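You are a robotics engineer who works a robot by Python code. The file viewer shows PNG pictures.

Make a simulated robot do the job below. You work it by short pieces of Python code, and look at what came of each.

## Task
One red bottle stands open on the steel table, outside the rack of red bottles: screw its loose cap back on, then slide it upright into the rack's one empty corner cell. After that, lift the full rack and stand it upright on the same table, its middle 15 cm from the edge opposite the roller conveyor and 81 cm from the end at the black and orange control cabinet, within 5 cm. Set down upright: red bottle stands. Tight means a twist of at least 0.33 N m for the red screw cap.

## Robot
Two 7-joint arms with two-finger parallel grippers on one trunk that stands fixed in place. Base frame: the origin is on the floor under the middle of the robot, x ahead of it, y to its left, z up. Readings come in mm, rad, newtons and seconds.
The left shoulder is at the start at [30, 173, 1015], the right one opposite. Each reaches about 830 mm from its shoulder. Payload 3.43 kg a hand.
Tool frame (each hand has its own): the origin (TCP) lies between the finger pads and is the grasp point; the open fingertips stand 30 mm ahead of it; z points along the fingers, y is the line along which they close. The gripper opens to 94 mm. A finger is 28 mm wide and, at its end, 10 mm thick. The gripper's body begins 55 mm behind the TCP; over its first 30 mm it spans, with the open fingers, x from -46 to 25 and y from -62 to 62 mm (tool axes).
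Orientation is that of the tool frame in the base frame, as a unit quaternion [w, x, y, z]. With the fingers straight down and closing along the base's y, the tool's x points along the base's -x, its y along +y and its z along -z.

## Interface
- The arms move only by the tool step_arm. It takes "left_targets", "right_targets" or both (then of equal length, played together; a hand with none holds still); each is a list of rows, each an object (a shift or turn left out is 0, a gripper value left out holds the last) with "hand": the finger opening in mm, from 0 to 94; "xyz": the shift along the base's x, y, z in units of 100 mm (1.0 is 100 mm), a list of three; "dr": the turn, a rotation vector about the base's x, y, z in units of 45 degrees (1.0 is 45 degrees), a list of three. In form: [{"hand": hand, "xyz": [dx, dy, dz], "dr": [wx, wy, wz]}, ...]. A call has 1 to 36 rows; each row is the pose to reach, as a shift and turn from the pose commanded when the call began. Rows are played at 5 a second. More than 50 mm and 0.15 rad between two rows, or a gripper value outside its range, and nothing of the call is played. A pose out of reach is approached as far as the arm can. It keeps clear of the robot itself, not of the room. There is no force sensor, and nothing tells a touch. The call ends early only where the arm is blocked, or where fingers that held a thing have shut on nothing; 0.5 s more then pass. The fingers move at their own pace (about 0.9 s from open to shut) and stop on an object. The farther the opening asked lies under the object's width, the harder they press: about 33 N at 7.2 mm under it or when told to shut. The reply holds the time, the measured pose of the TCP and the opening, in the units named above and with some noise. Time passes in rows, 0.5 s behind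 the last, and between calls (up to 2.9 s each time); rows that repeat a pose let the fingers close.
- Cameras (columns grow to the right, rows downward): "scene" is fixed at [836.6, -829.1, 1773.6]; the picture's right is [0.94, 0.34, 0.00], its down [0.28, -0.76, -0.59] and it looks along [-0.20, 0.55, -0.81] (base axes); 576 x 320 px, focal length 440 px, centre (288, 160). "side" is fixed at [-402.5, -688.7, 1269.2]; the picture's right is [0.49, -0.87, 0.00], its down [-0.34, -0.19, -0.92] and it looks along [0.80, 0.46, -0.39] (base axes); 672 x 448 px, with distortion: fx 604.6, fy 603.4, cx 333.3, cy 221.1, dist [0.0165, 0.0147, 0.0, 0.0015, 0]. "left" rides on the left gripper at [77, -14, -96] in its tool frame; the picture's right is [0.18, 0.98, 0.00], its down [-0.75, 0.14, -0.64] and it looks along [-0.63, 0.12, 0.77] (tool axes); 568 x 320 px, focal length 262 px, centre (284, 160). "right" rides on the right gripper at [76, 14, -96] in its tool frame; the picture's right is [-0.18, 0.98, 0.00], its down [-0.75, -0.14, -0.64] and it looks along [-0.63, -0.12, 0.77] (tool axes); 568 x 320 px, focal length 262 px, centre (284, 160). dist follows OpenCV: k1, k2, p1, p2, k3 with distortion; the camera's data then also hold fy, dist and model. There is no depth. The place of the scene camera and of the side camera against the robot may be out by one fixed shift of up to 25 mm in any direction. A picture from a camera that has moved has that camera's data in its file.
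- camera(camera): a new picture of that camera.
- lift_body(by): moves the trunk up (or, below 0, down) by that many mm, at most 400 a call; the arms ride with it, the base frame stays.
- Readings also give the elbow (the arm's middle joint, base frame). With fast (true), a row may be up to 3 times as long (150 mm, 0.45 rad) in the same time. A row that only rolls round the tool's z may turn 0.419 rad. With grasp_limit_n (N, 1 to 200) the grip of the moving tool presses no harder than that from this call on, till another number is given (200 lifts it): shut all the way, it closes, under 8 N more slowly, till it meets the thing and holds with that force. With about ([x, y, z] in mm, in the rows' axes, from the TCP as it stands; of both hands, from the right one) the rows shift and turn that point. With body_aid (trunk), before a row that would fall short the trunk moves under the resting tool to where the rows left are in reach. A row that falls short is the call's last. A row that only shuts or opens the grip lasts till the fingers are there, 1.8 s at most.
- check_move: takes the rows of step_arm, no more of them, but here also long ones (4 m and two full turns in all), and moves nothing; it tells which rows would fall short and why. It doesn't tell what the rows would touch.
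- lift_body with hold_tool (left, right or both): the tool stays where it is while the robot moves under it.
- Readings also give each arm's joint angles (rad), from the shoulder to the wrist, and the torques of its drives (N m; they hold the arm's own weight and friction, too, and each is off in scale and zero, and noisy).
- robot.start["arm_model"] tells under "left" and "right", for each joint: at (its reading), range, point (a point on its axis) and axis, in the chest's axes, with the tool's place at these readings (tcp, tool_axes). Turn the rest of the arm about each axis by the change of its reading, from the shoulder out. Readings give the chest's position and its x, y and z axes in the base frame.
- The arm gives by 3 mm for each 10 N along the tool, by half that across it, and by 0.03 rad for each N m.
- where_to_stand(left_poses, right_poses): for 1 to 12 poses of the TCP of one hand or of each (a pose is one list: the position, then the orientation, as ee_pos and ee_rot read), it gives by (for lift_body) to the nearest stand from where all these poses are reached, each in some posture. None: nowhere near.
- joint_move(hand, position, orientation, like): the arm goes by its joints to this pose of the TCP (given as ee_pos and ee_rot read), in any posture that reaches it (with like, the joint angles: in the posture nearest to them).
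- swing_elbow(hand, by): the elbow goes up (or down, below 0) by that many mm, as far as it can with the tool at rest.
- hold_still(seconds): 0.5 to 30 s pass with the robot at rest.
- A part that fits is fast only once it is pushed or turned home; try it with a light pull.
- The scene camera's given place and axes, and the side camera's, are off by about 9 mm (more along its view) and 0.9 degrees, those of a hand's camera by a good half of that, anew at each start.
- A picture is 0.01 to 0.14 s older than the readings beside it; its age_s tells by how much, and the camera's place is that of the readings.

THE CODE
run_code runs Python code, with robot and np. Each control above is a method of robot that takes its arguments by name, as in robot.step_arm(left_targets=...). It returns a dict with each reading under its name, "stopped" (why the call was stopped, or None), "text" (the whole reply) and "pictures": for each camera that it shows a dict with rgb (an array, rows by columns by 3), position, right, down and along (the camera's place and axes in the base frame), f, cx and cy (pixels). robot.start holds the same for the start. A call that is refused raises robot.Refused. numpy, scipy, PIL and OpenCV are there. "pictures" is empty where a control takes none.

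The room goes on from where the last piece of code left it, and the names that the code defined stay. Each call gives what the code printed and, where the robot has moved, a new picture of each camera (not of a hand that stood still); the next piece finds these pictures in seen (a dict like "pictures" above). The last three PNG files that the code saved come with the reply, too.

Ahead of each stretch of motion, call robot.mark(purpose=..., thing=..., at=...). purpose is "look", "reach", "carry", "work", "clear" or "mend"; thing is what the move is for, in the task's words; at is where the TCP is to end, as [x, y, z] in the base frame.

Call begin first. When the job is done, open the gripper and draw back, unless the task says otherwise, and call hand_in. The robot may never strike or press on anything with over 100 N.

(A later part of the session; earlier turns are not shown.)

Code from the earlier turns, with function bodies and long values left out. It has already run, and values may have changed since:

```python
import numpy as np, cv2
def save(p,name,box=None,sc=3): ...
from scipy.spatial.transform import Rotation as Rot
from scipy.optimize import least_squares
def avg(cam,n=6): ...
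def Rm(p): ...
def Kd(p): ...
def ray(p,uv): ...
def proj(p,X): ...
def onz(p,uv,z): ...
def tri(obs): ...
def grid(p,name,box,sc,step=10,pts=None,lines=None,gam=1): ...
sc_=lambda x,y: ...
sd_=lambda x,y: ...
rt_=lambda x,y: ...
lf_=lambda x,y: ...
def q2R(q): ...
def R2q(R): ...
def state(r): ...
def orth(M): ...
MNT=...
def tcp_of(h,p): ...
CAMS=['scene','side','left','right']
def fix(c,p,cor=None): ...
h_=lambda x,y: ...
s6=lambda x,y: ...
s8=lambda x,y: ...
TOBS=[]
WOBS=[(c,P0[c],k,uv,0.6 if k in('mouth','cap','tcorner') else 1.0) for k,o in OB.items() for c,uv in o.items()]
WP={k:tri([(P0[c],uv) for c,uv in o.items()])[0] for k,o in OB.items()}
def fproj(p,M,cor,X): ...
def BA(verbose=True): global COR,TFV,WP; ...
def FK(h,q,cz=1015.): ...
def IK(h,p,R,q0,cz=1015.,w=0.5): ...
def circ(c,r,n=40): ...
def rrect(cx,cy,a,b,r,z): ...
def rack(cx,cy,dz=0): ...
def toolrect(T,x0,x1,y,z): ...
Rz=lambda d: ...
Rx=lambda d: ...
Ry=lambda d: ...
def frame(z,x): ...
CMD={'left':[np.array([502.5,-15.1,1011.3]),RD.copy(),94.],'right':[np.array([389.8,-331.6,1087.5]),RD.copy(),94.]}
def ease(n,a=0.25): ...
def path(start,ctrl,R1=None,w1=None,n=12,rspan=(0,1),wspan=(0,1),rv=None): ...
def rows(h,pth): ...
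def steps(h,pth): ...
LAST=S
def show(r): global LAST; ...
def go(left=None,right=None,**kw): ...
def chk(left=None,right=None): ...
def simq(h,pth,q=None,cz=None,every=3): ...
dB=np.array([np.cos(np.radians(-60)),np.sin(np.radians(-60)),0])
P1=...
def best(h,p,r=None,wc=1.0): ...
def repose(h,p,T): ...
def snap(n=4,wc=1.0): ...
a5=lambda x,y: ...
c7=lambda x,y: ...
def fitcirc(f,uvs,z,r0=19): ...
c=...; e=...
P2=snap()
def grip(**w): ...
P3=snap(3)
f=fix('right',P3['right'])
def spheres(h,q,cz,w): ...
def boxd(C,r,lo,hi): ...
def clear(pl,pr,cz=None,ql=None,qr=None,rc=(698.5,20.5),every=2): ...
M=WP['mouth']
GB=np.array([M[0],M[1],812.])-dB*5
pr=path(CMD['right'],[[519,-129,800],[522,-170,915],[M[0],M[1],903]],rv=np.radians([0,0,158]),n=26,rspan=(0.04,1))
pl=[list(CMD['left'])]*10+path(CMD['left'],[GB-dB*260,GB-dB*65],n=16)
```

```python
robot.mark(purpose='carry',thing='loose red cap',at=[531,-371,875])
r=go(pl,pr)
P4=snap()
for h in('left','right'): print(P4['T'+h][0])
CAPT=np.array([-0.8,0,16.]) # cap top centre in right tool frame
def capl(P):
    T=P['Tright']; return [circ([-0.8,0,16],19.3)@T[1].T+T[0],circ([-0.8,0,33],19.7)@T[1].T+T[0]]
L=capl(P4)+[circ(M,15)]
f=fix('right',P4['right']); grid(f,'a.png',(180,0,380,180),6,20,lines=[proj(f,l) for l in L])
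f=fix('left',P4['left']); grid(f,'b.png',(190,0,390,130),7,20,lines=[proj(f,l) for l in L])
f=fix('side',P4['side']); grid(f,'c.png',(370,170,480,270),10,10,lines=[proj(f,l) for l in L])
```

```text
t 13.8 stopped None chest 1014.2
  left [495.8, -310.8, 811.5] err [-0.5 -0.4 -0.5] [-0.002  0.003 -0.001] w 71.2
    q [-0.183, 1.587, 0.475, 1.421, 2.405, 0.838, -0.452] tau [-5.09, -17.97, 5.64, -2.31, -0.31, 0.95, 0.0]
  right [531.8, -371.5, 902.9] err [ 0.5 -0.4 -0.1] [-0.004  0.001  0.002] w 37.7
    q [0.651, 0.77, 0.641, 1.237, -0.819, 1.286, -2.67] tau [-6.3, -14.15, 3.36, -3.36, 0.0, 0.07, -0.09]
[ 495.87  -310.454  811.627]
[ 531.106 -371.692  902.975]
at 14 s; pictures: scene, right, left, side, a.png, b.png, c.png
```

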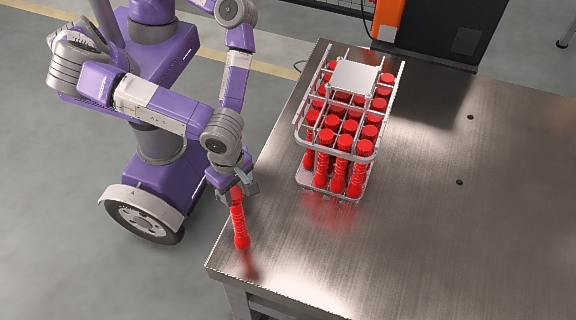

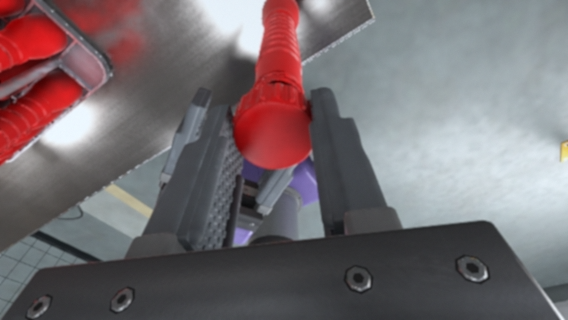

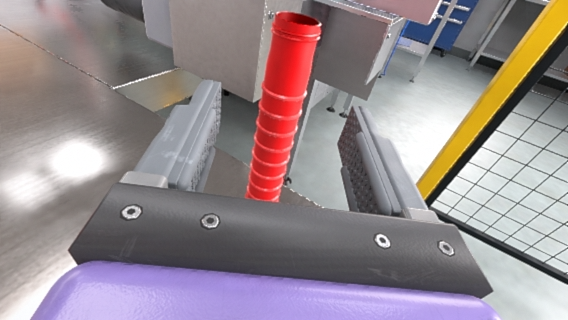

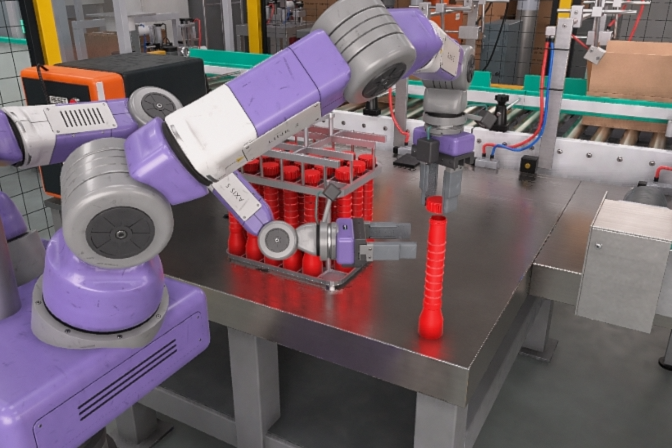

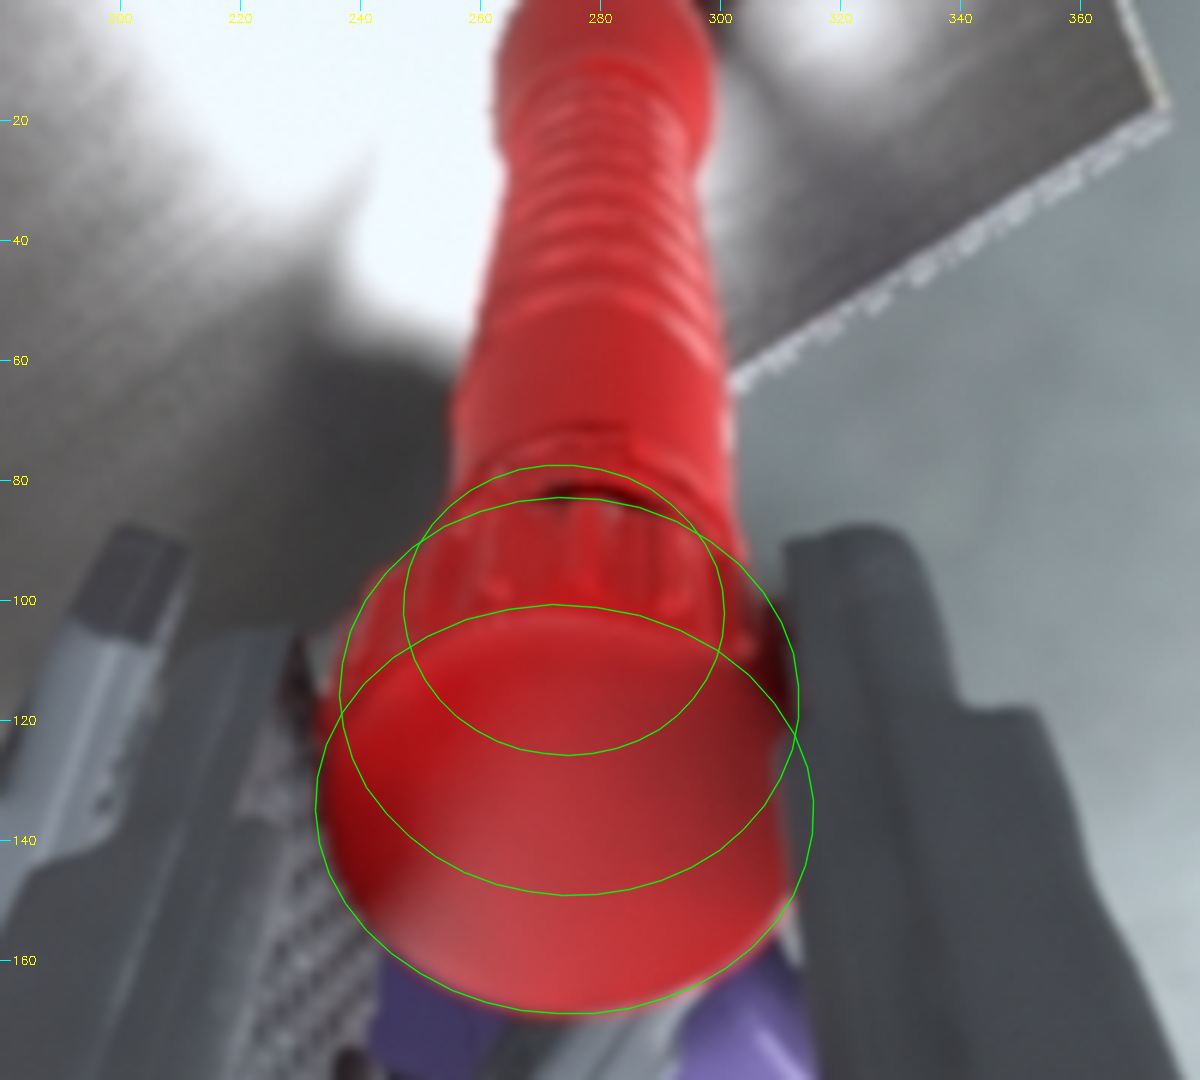

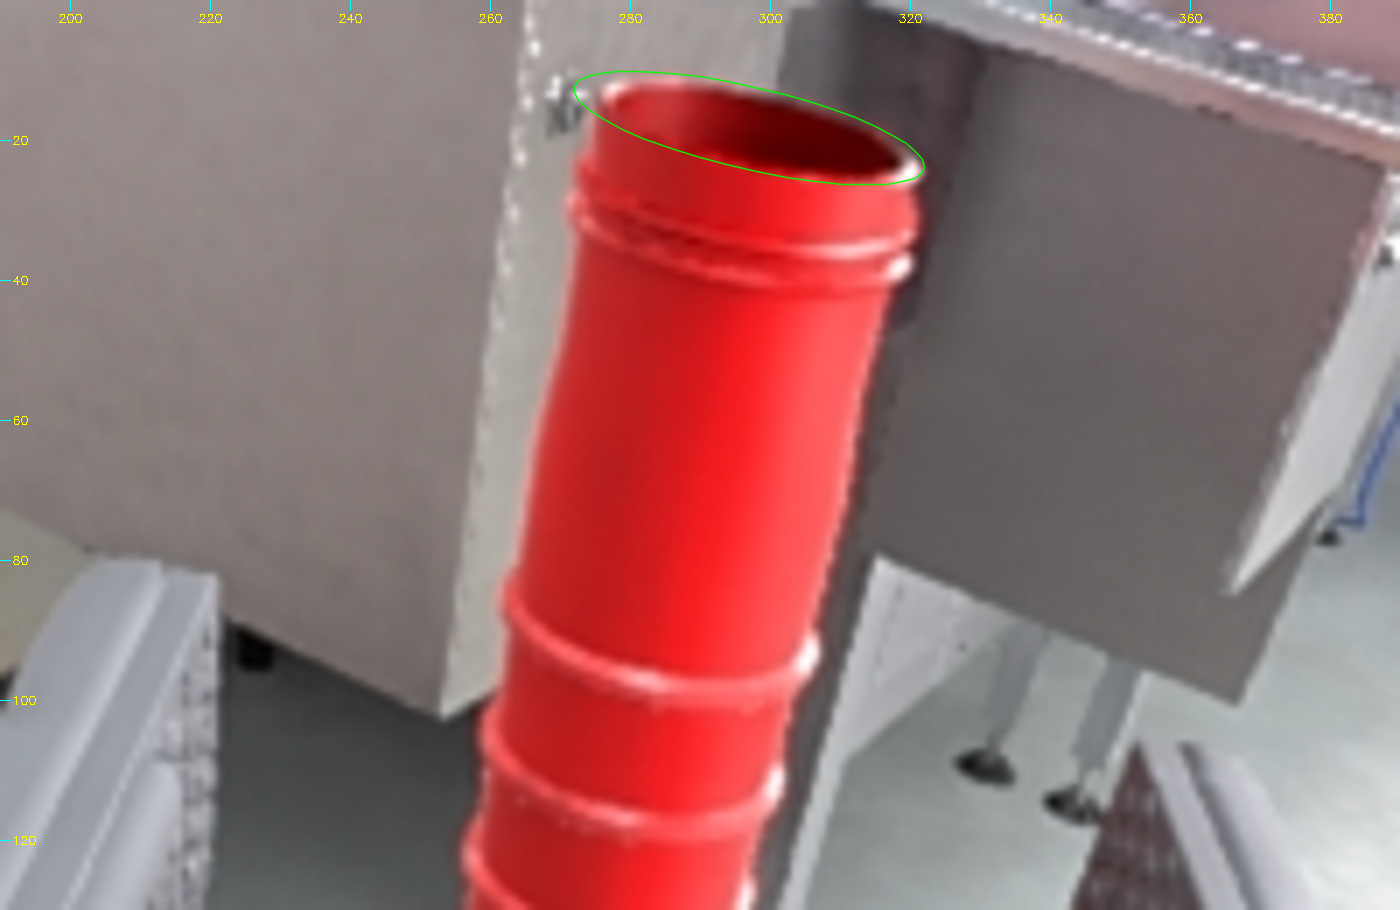

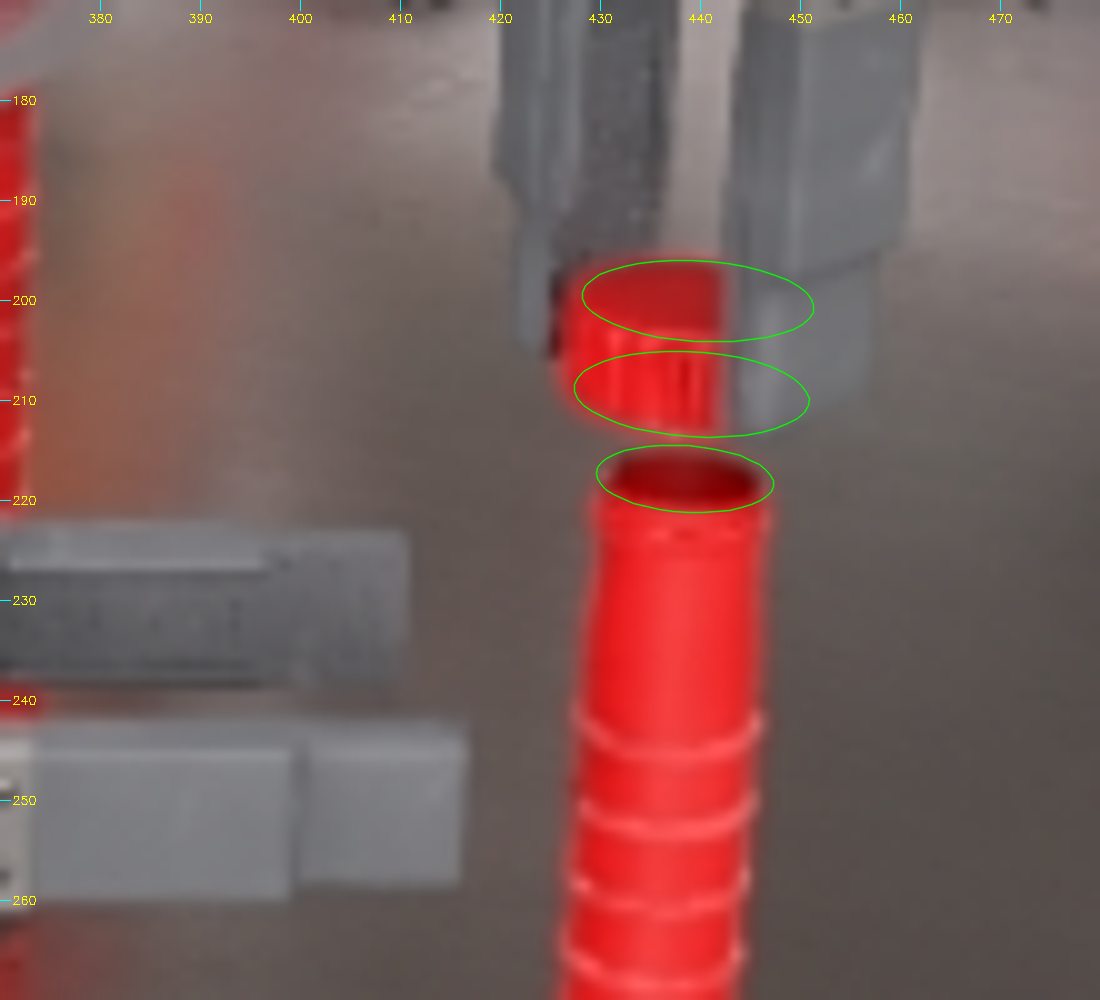

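```python
robot.mark(purpose='reach',thing='open red bottle',at=[float(v) for v in GB])
r=go(left=path(CMD['left'],[GB],w1=52,n=6))
P5=snap(3)
T=P5['Tleft']; print(T[0])
ax=T[0]+T[1]@[0,0,5]
L=[circ([ax[0],ax[1],z],rr) for z,rr in((853.5,14.3),(808,16.7),(793,16.7))]
f=fix('left',P5['left']); grid(f,'b.png',(170,0,400,220),5,20,lines=[proj(f,l) for l in L])
f=fix('right',P5['right']); grid(f,'a.png',(180,0,380,180),6,20)
```

```text
t 15.5 stopped None chest 1014.2
  left [528.3, -366.0, 811.4] err [-0.5  0.7 -0.6] [-0.002  0.003 -0.001] w 53.7
    q [-0.318, 1.73, 0.513, 1.031, 2.321, 0.667, -0.29] tau [-5.22, -19.36, 4.97, -2.96, -0.15, 1.17, 0.0]
  right [531.7, -371.4, 902.7] err [ 0.4 -0.3 -0.3] [-0.004  0.001  0.002] w 37.7
    q [0.651, 0.77, 0.641, 1.237, -0.819, 1.286, -2.67] tau [-6.39, -14.33, 3.41, -3.26, -0.06, -0.03, 0.04]
[ 528.431 -366.278  811.917]
at 15 s; pictures: scene, left, side, b.png, a.png
```

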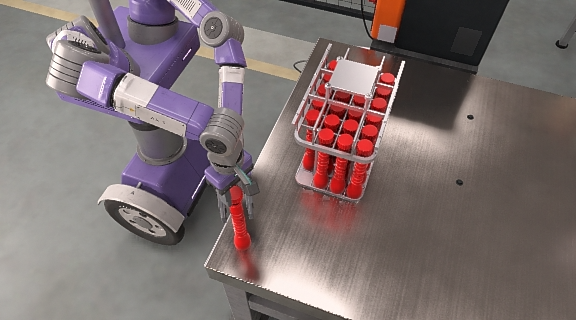

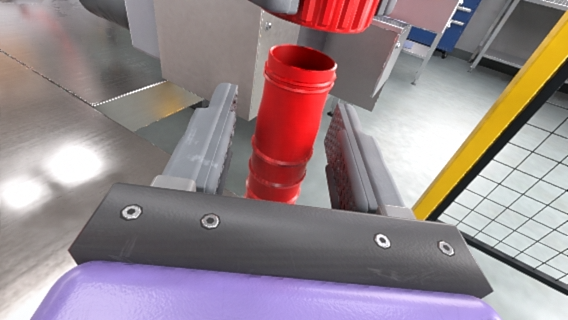

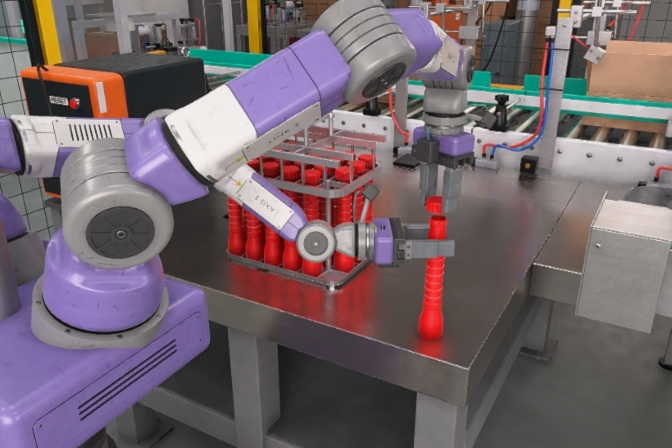

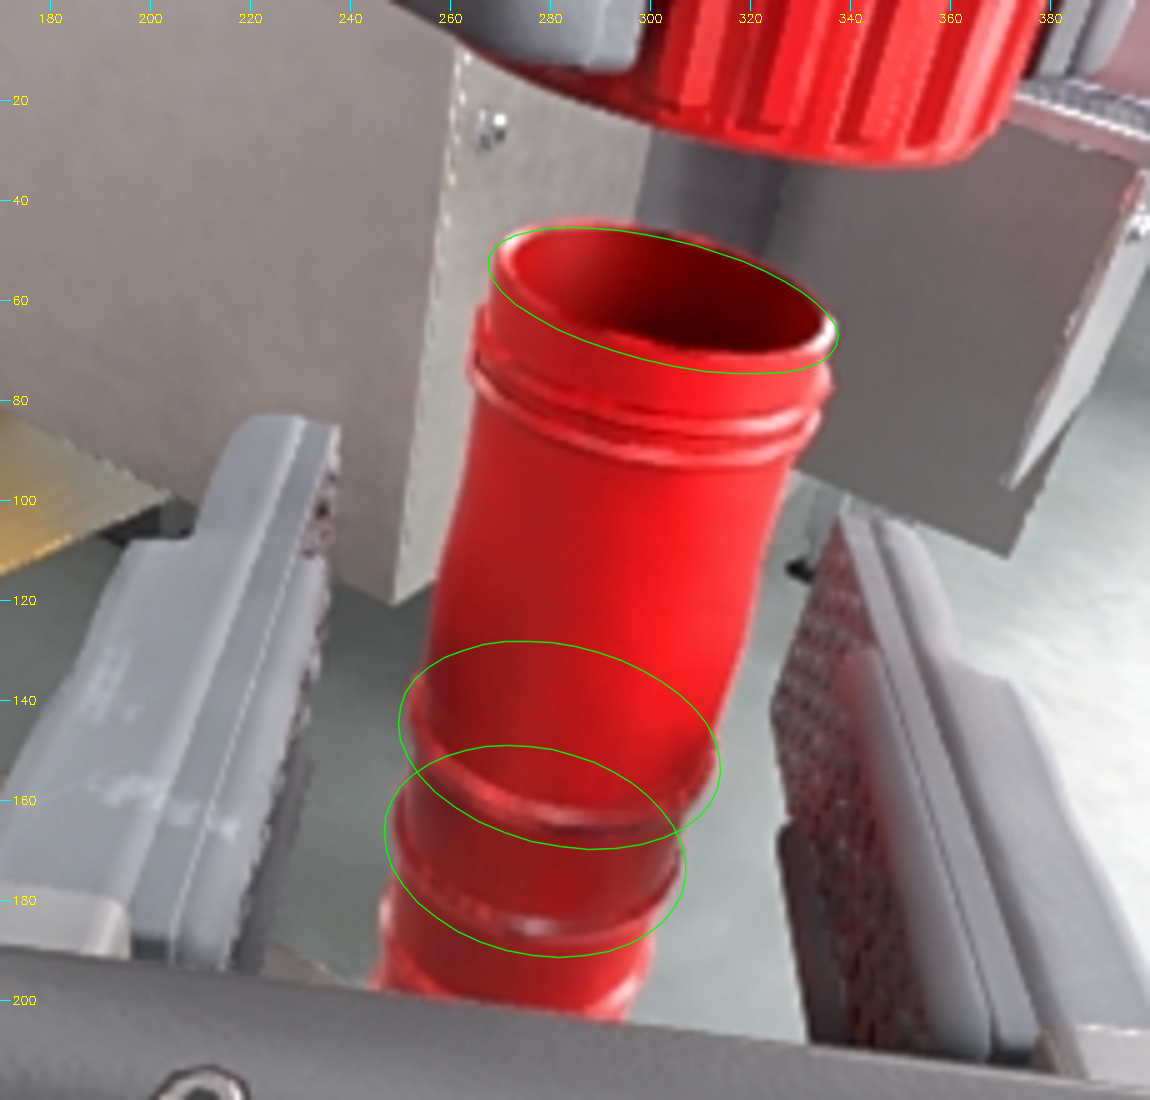

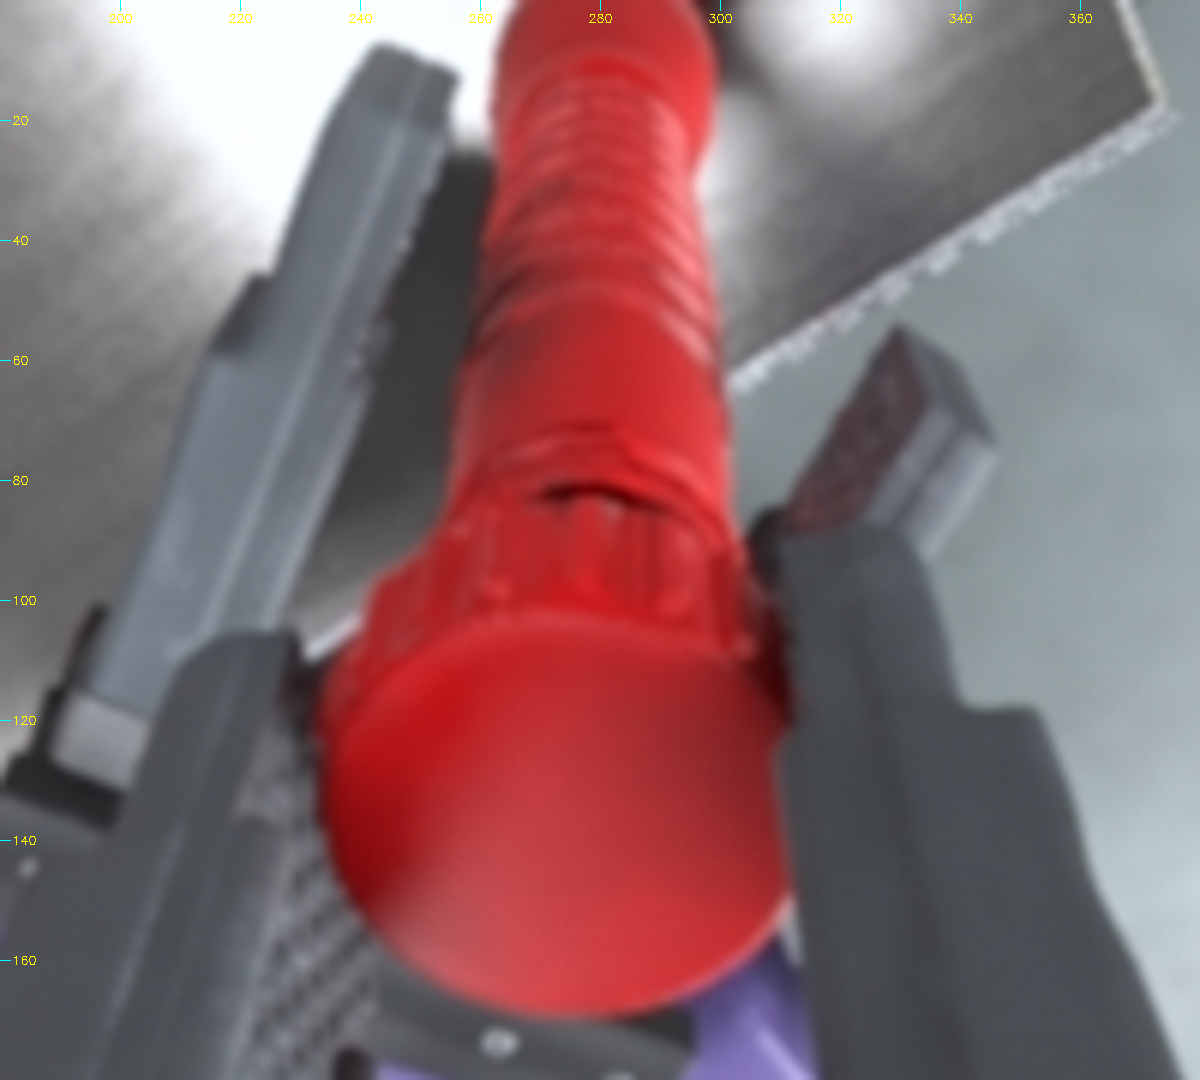

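```python
r=grip(left=0)
P6=snap(4)
L=capl(P6)+[circ([M[0],M[1],854.2],14.3)]
f=fix('right',P6['right']); grid(f,'a.png',(220,30,340,130),10,10,lines=[proj(f,l) for l in L])
f=fix('left',P6['left']); grid(f,'b.png',(230,0,410,110),8,10,lines=[proj(f,l) for l in L])
f=fix('side',P6['side']); grid(f,'c.png',(405,180,470,240),16,10,lines=[proj(f,l) for l in L])
```

```text
t 16.6 stopped None chest 1014.2
  left [528.8, -365.7, 811.4] err [ 0.   1.  -0.6] [-0.002  0.003 -0.005] w 30.1
    q [-0.318, 1.73, 0.513, 1.031, 2.32, 0.665, -0.288] tau [-5.41, -19.05, 4.57, -3.16, -0.22, 1.02, 0.03]
  right [531.7, -371.4, 902.7] err [ 0.4 -0.3 -0.3] [-0.004  0.001  0.002] w 37.7
    q [0.651, 0.77, 0.641, 1.237, -0.819, 1.286, -2.67] tau [-6.53, -14.53, 3.5, -3.26, -0.06, 0.01, 0.0]
at 17 s; pictures: scene, left, side, a.png, b.png, c.png
```

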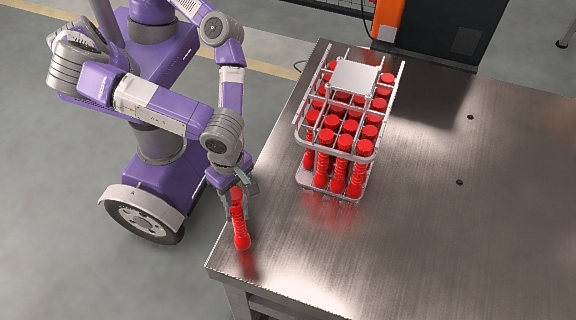

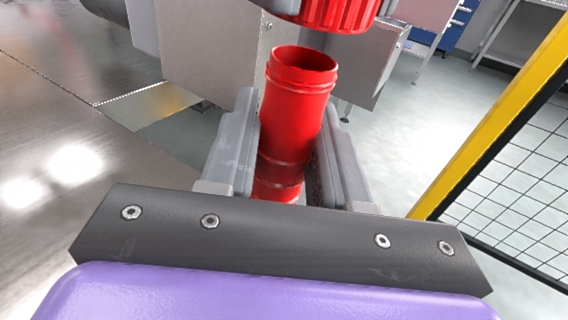

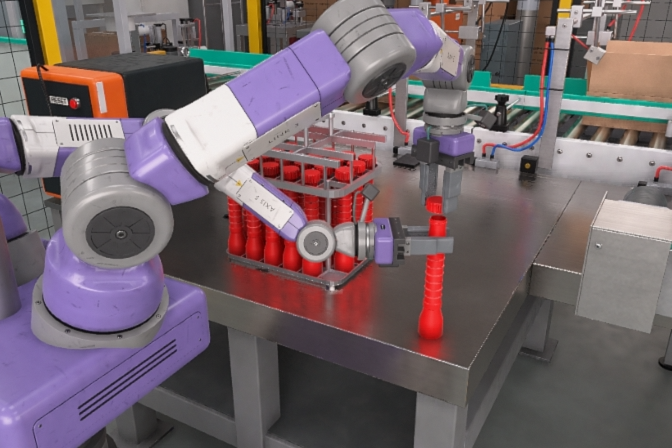

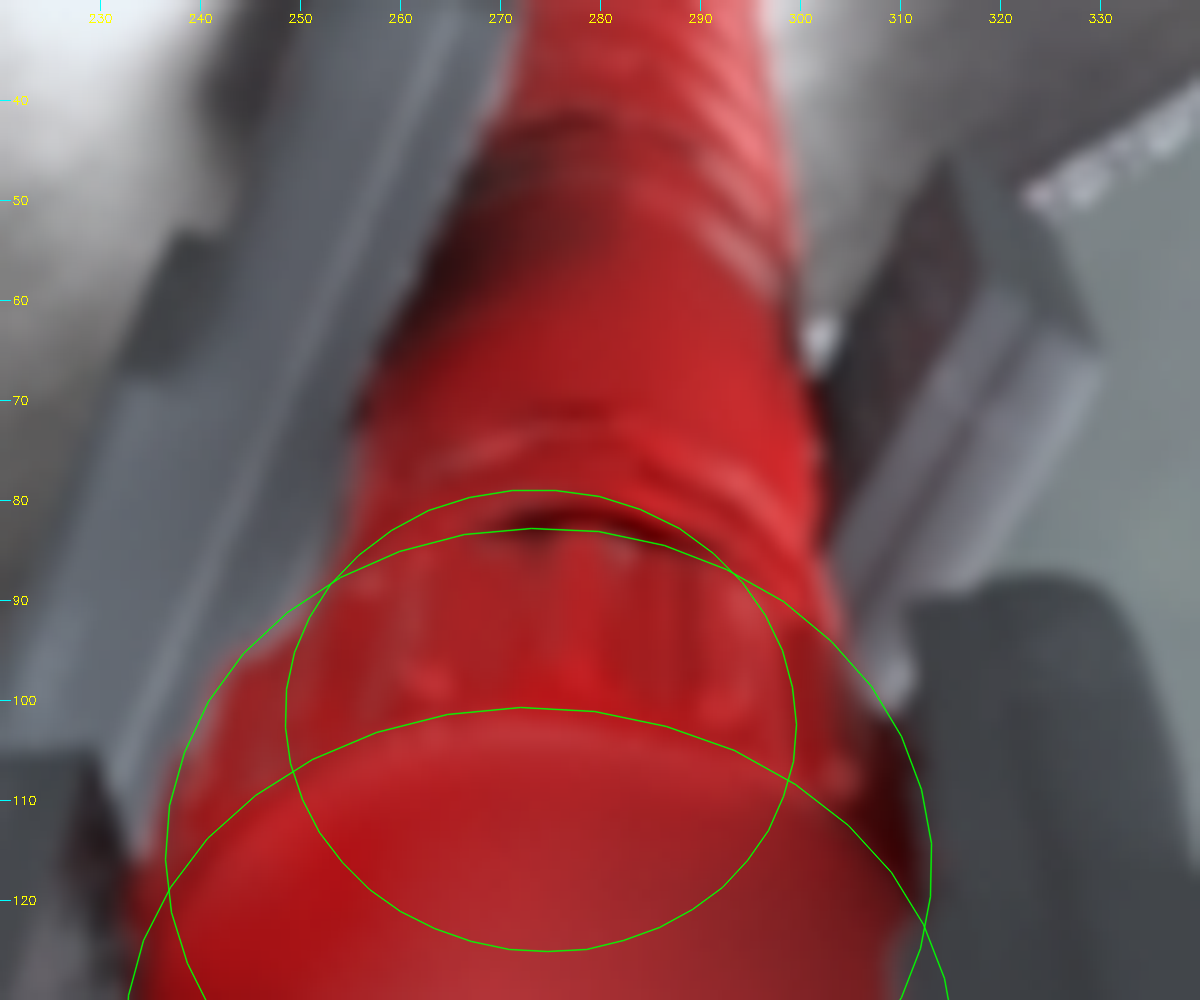

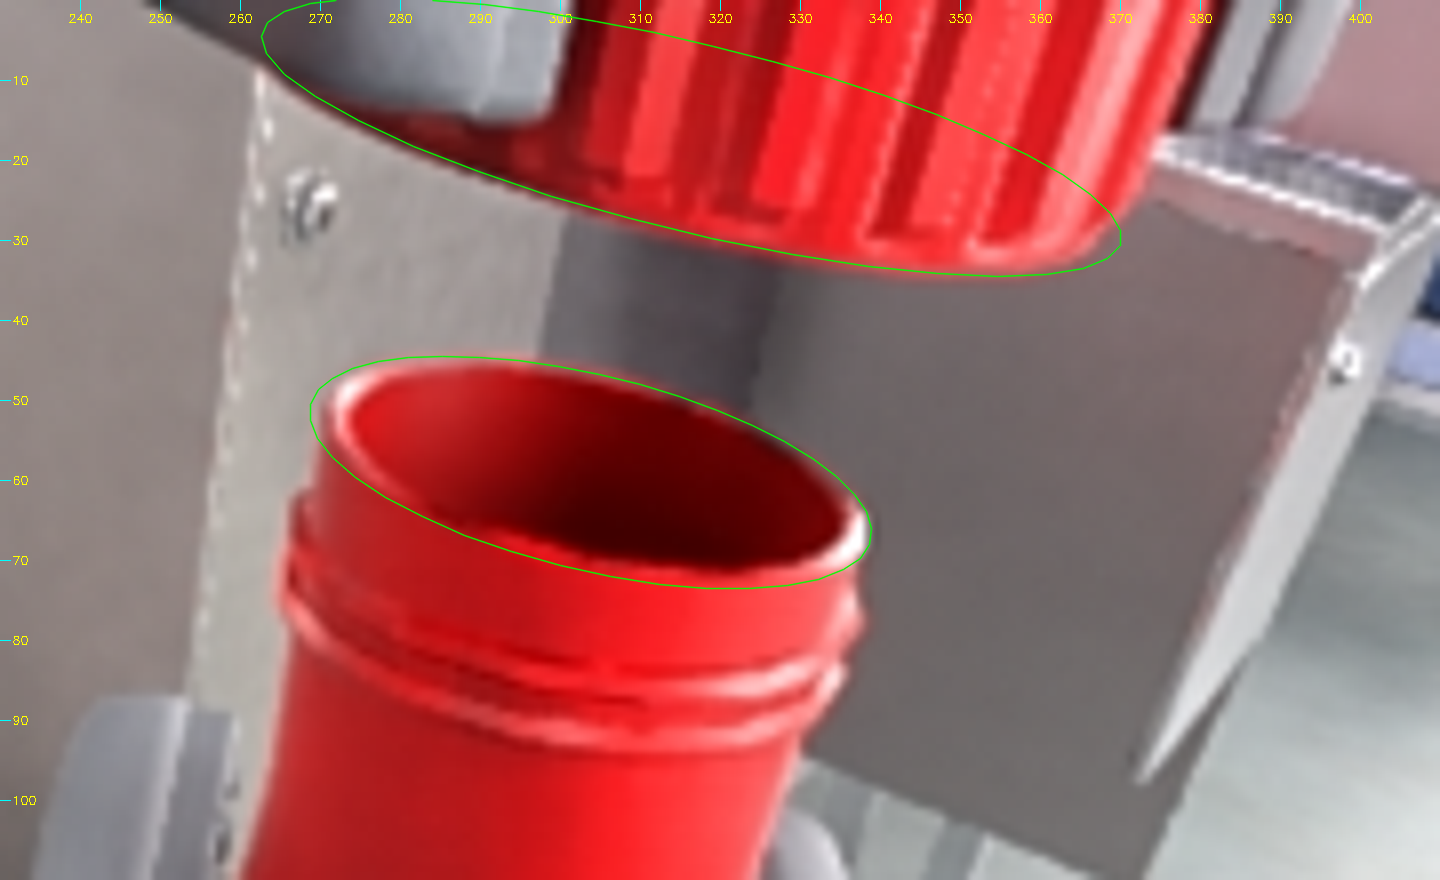

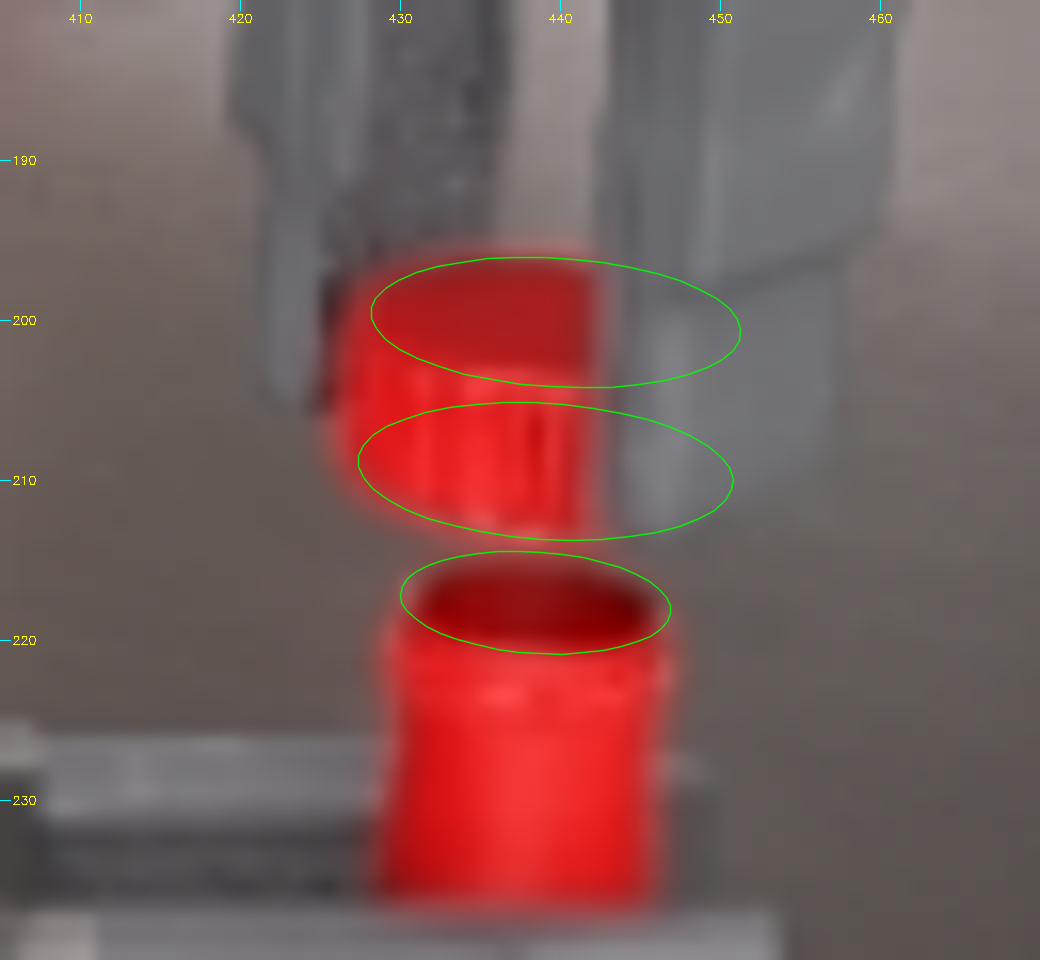

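```python
robot.mark(purpose='carry',thing='loose red cap',at=[531.8,-372.7,875])
r=go(right=path(CMD['right'],[CMD['right'][0]+[0.5,-1.6,-14]],n=3))
P7=snap(4); print(P7['Tright'][0])
def ideal(zb): return [circ([M[0],M[1],854.2],14.3),circ([M[0],M[1],zb],19.5),circ([M[0],M[1],zb+17],19.3)]
L=ideal(856)
f=fix('right',P7['right']); grid(f,'a.png',(200,20,360,180),6,10)
f=fix('left',P7['left']); grid(f,'b.png',(220,0,400,120),8,10,lines=[proj(f,l) for l in L])
f=fix('side',P7['side']); grid(f,'c.png',(405,180,470,240),14,10,lines=[proj(f,l) for l in L])
```

```text
t 17.7 stopped None chest 1014.2
  left [528.8, -365.7, 811.4] err [ 0.   1.  -0.6] [-0.002  0.003 -0.005] w 30.1
    q [-0.318, 1.73, 0.513, 1.031, 2.32, 0.665, -0.288] tau [-5.4, -18.71, 4.89, -3.31, -0.14, 0.99, 0.02]
  right [531.5, -372.5, 888.6] err [-0.3  0.2 -0.4] [-0.004  0.001  0.002] w 37.7
    q [0.656, 0.789, 0.63, 1.244, -0.829, 1.26, -2.667] tau [-6.42, -13.99, 3.43, -3.47, -0.07, 0.08, -0.11]
[ 531.631 -372.965  888.574]
at 18 s; pictures: scene, right, left, side, a.png, b.png, c.png
```

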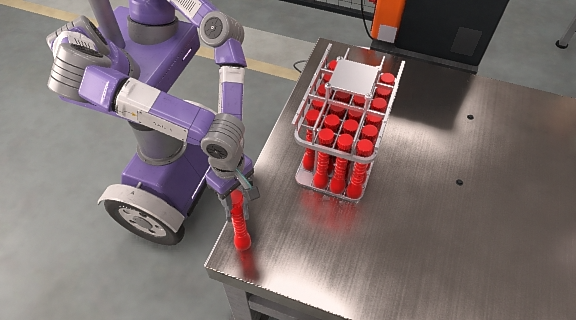

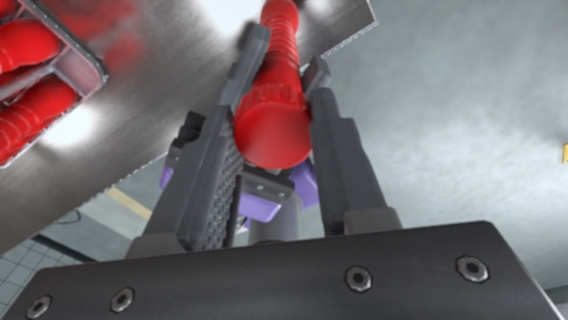

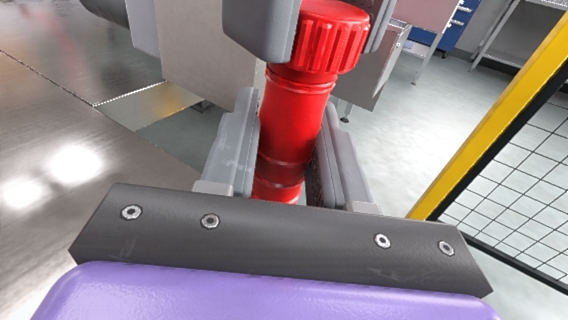

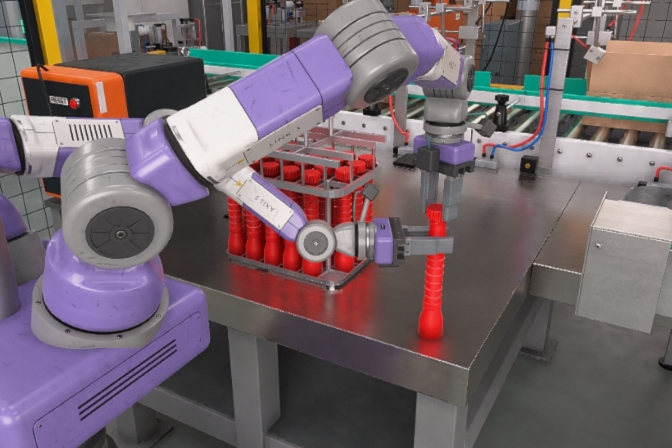

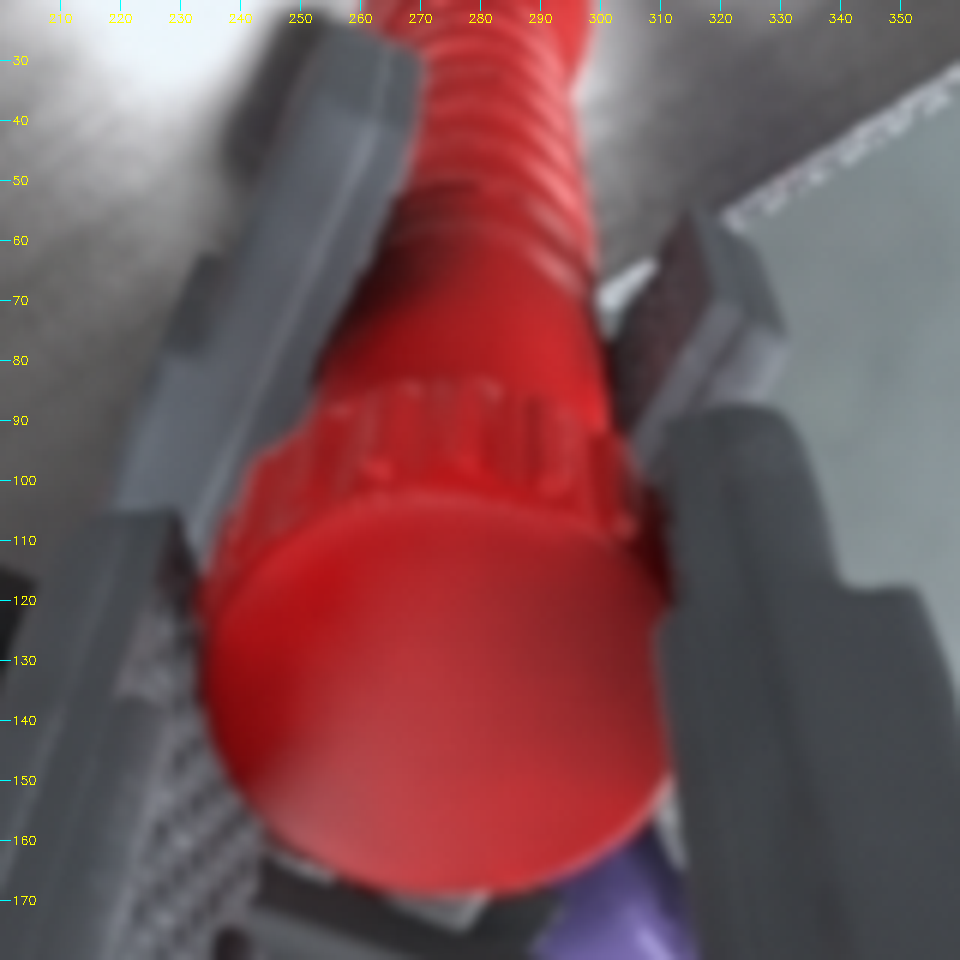

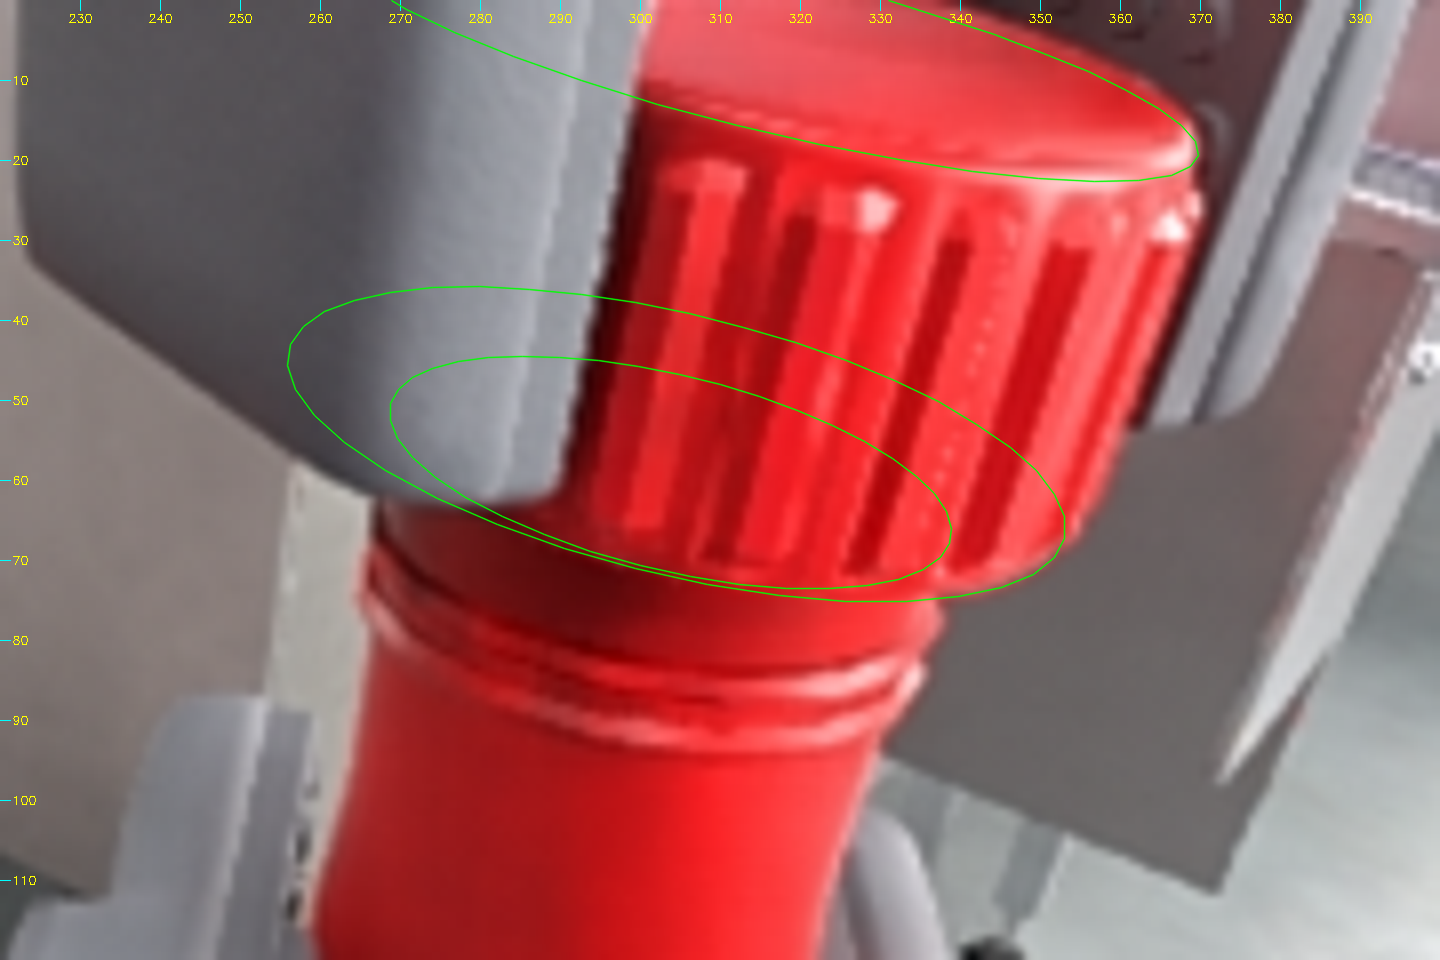

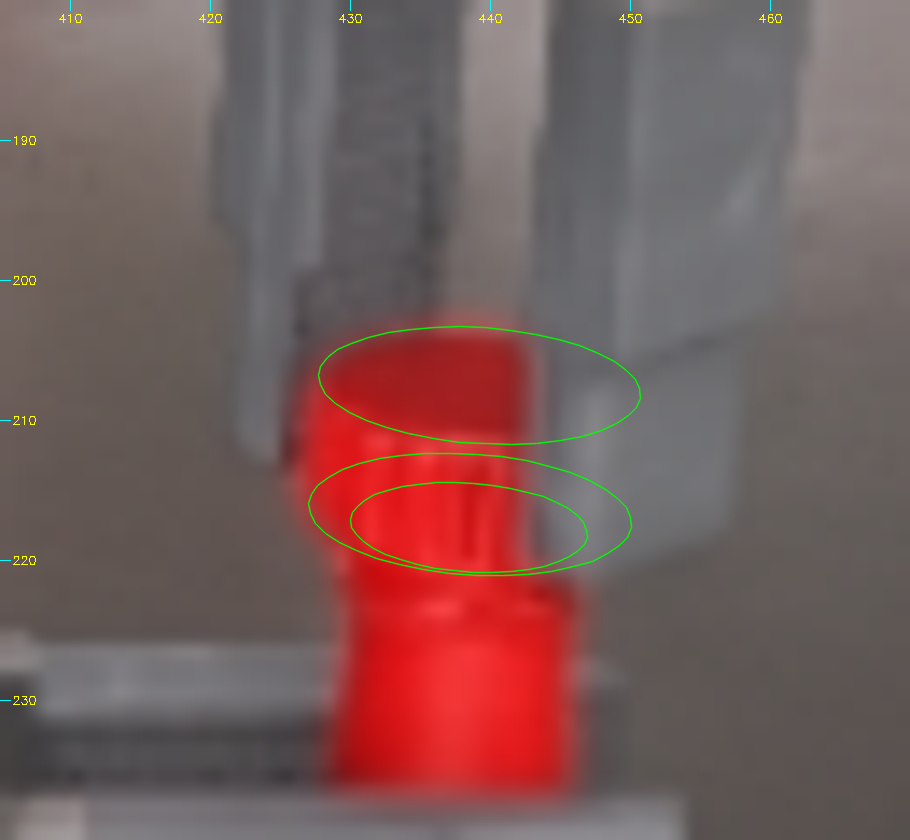

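```python
r=go(right=path(CMD['right'],[[532.3,-373.3,875.5]],n=5))
P8=snap(3); print(P8['Tright'][0])
L=ideal(842.5)
f=fix('left',P8['left']); grid(f,'b.png',(210,0,390,140),7,10,lines=[proj(f,l) for l in L])
f=fix('right',P8['right']); grid(f,'a.png',(200,20,360,180),6,10)
```

```text
t 18.9 stopped None chest 1014.2
  left [528.8, -365.8, 811.4] err [ 0.   0.9 -0.6] [-0.003  0.005 -0.002] w 29.8
    q [-0.318, 1.731, 0.513, 1.03, 2.32, 0.665, -0.286] tau [-5.31, -19.53, 4.79, -2.94, -0.07, 0.81, -0.05]
  right [532.0, -371.3, 875.3] err [-0.3  2.  -0.2] [0.    0.    0.002] w 37.7
    q [0.661, 0.808, 0.621, 1.251, -0.836, 1.234, -2.663] tau [-5.77, -14.78, 3.25, -2.94, -0.26, -0.12, 0.07]
[ 531.733 -372.182  875.26 ]
at 19 s; pictures: scene, right, left, side, b.png, a.png
```

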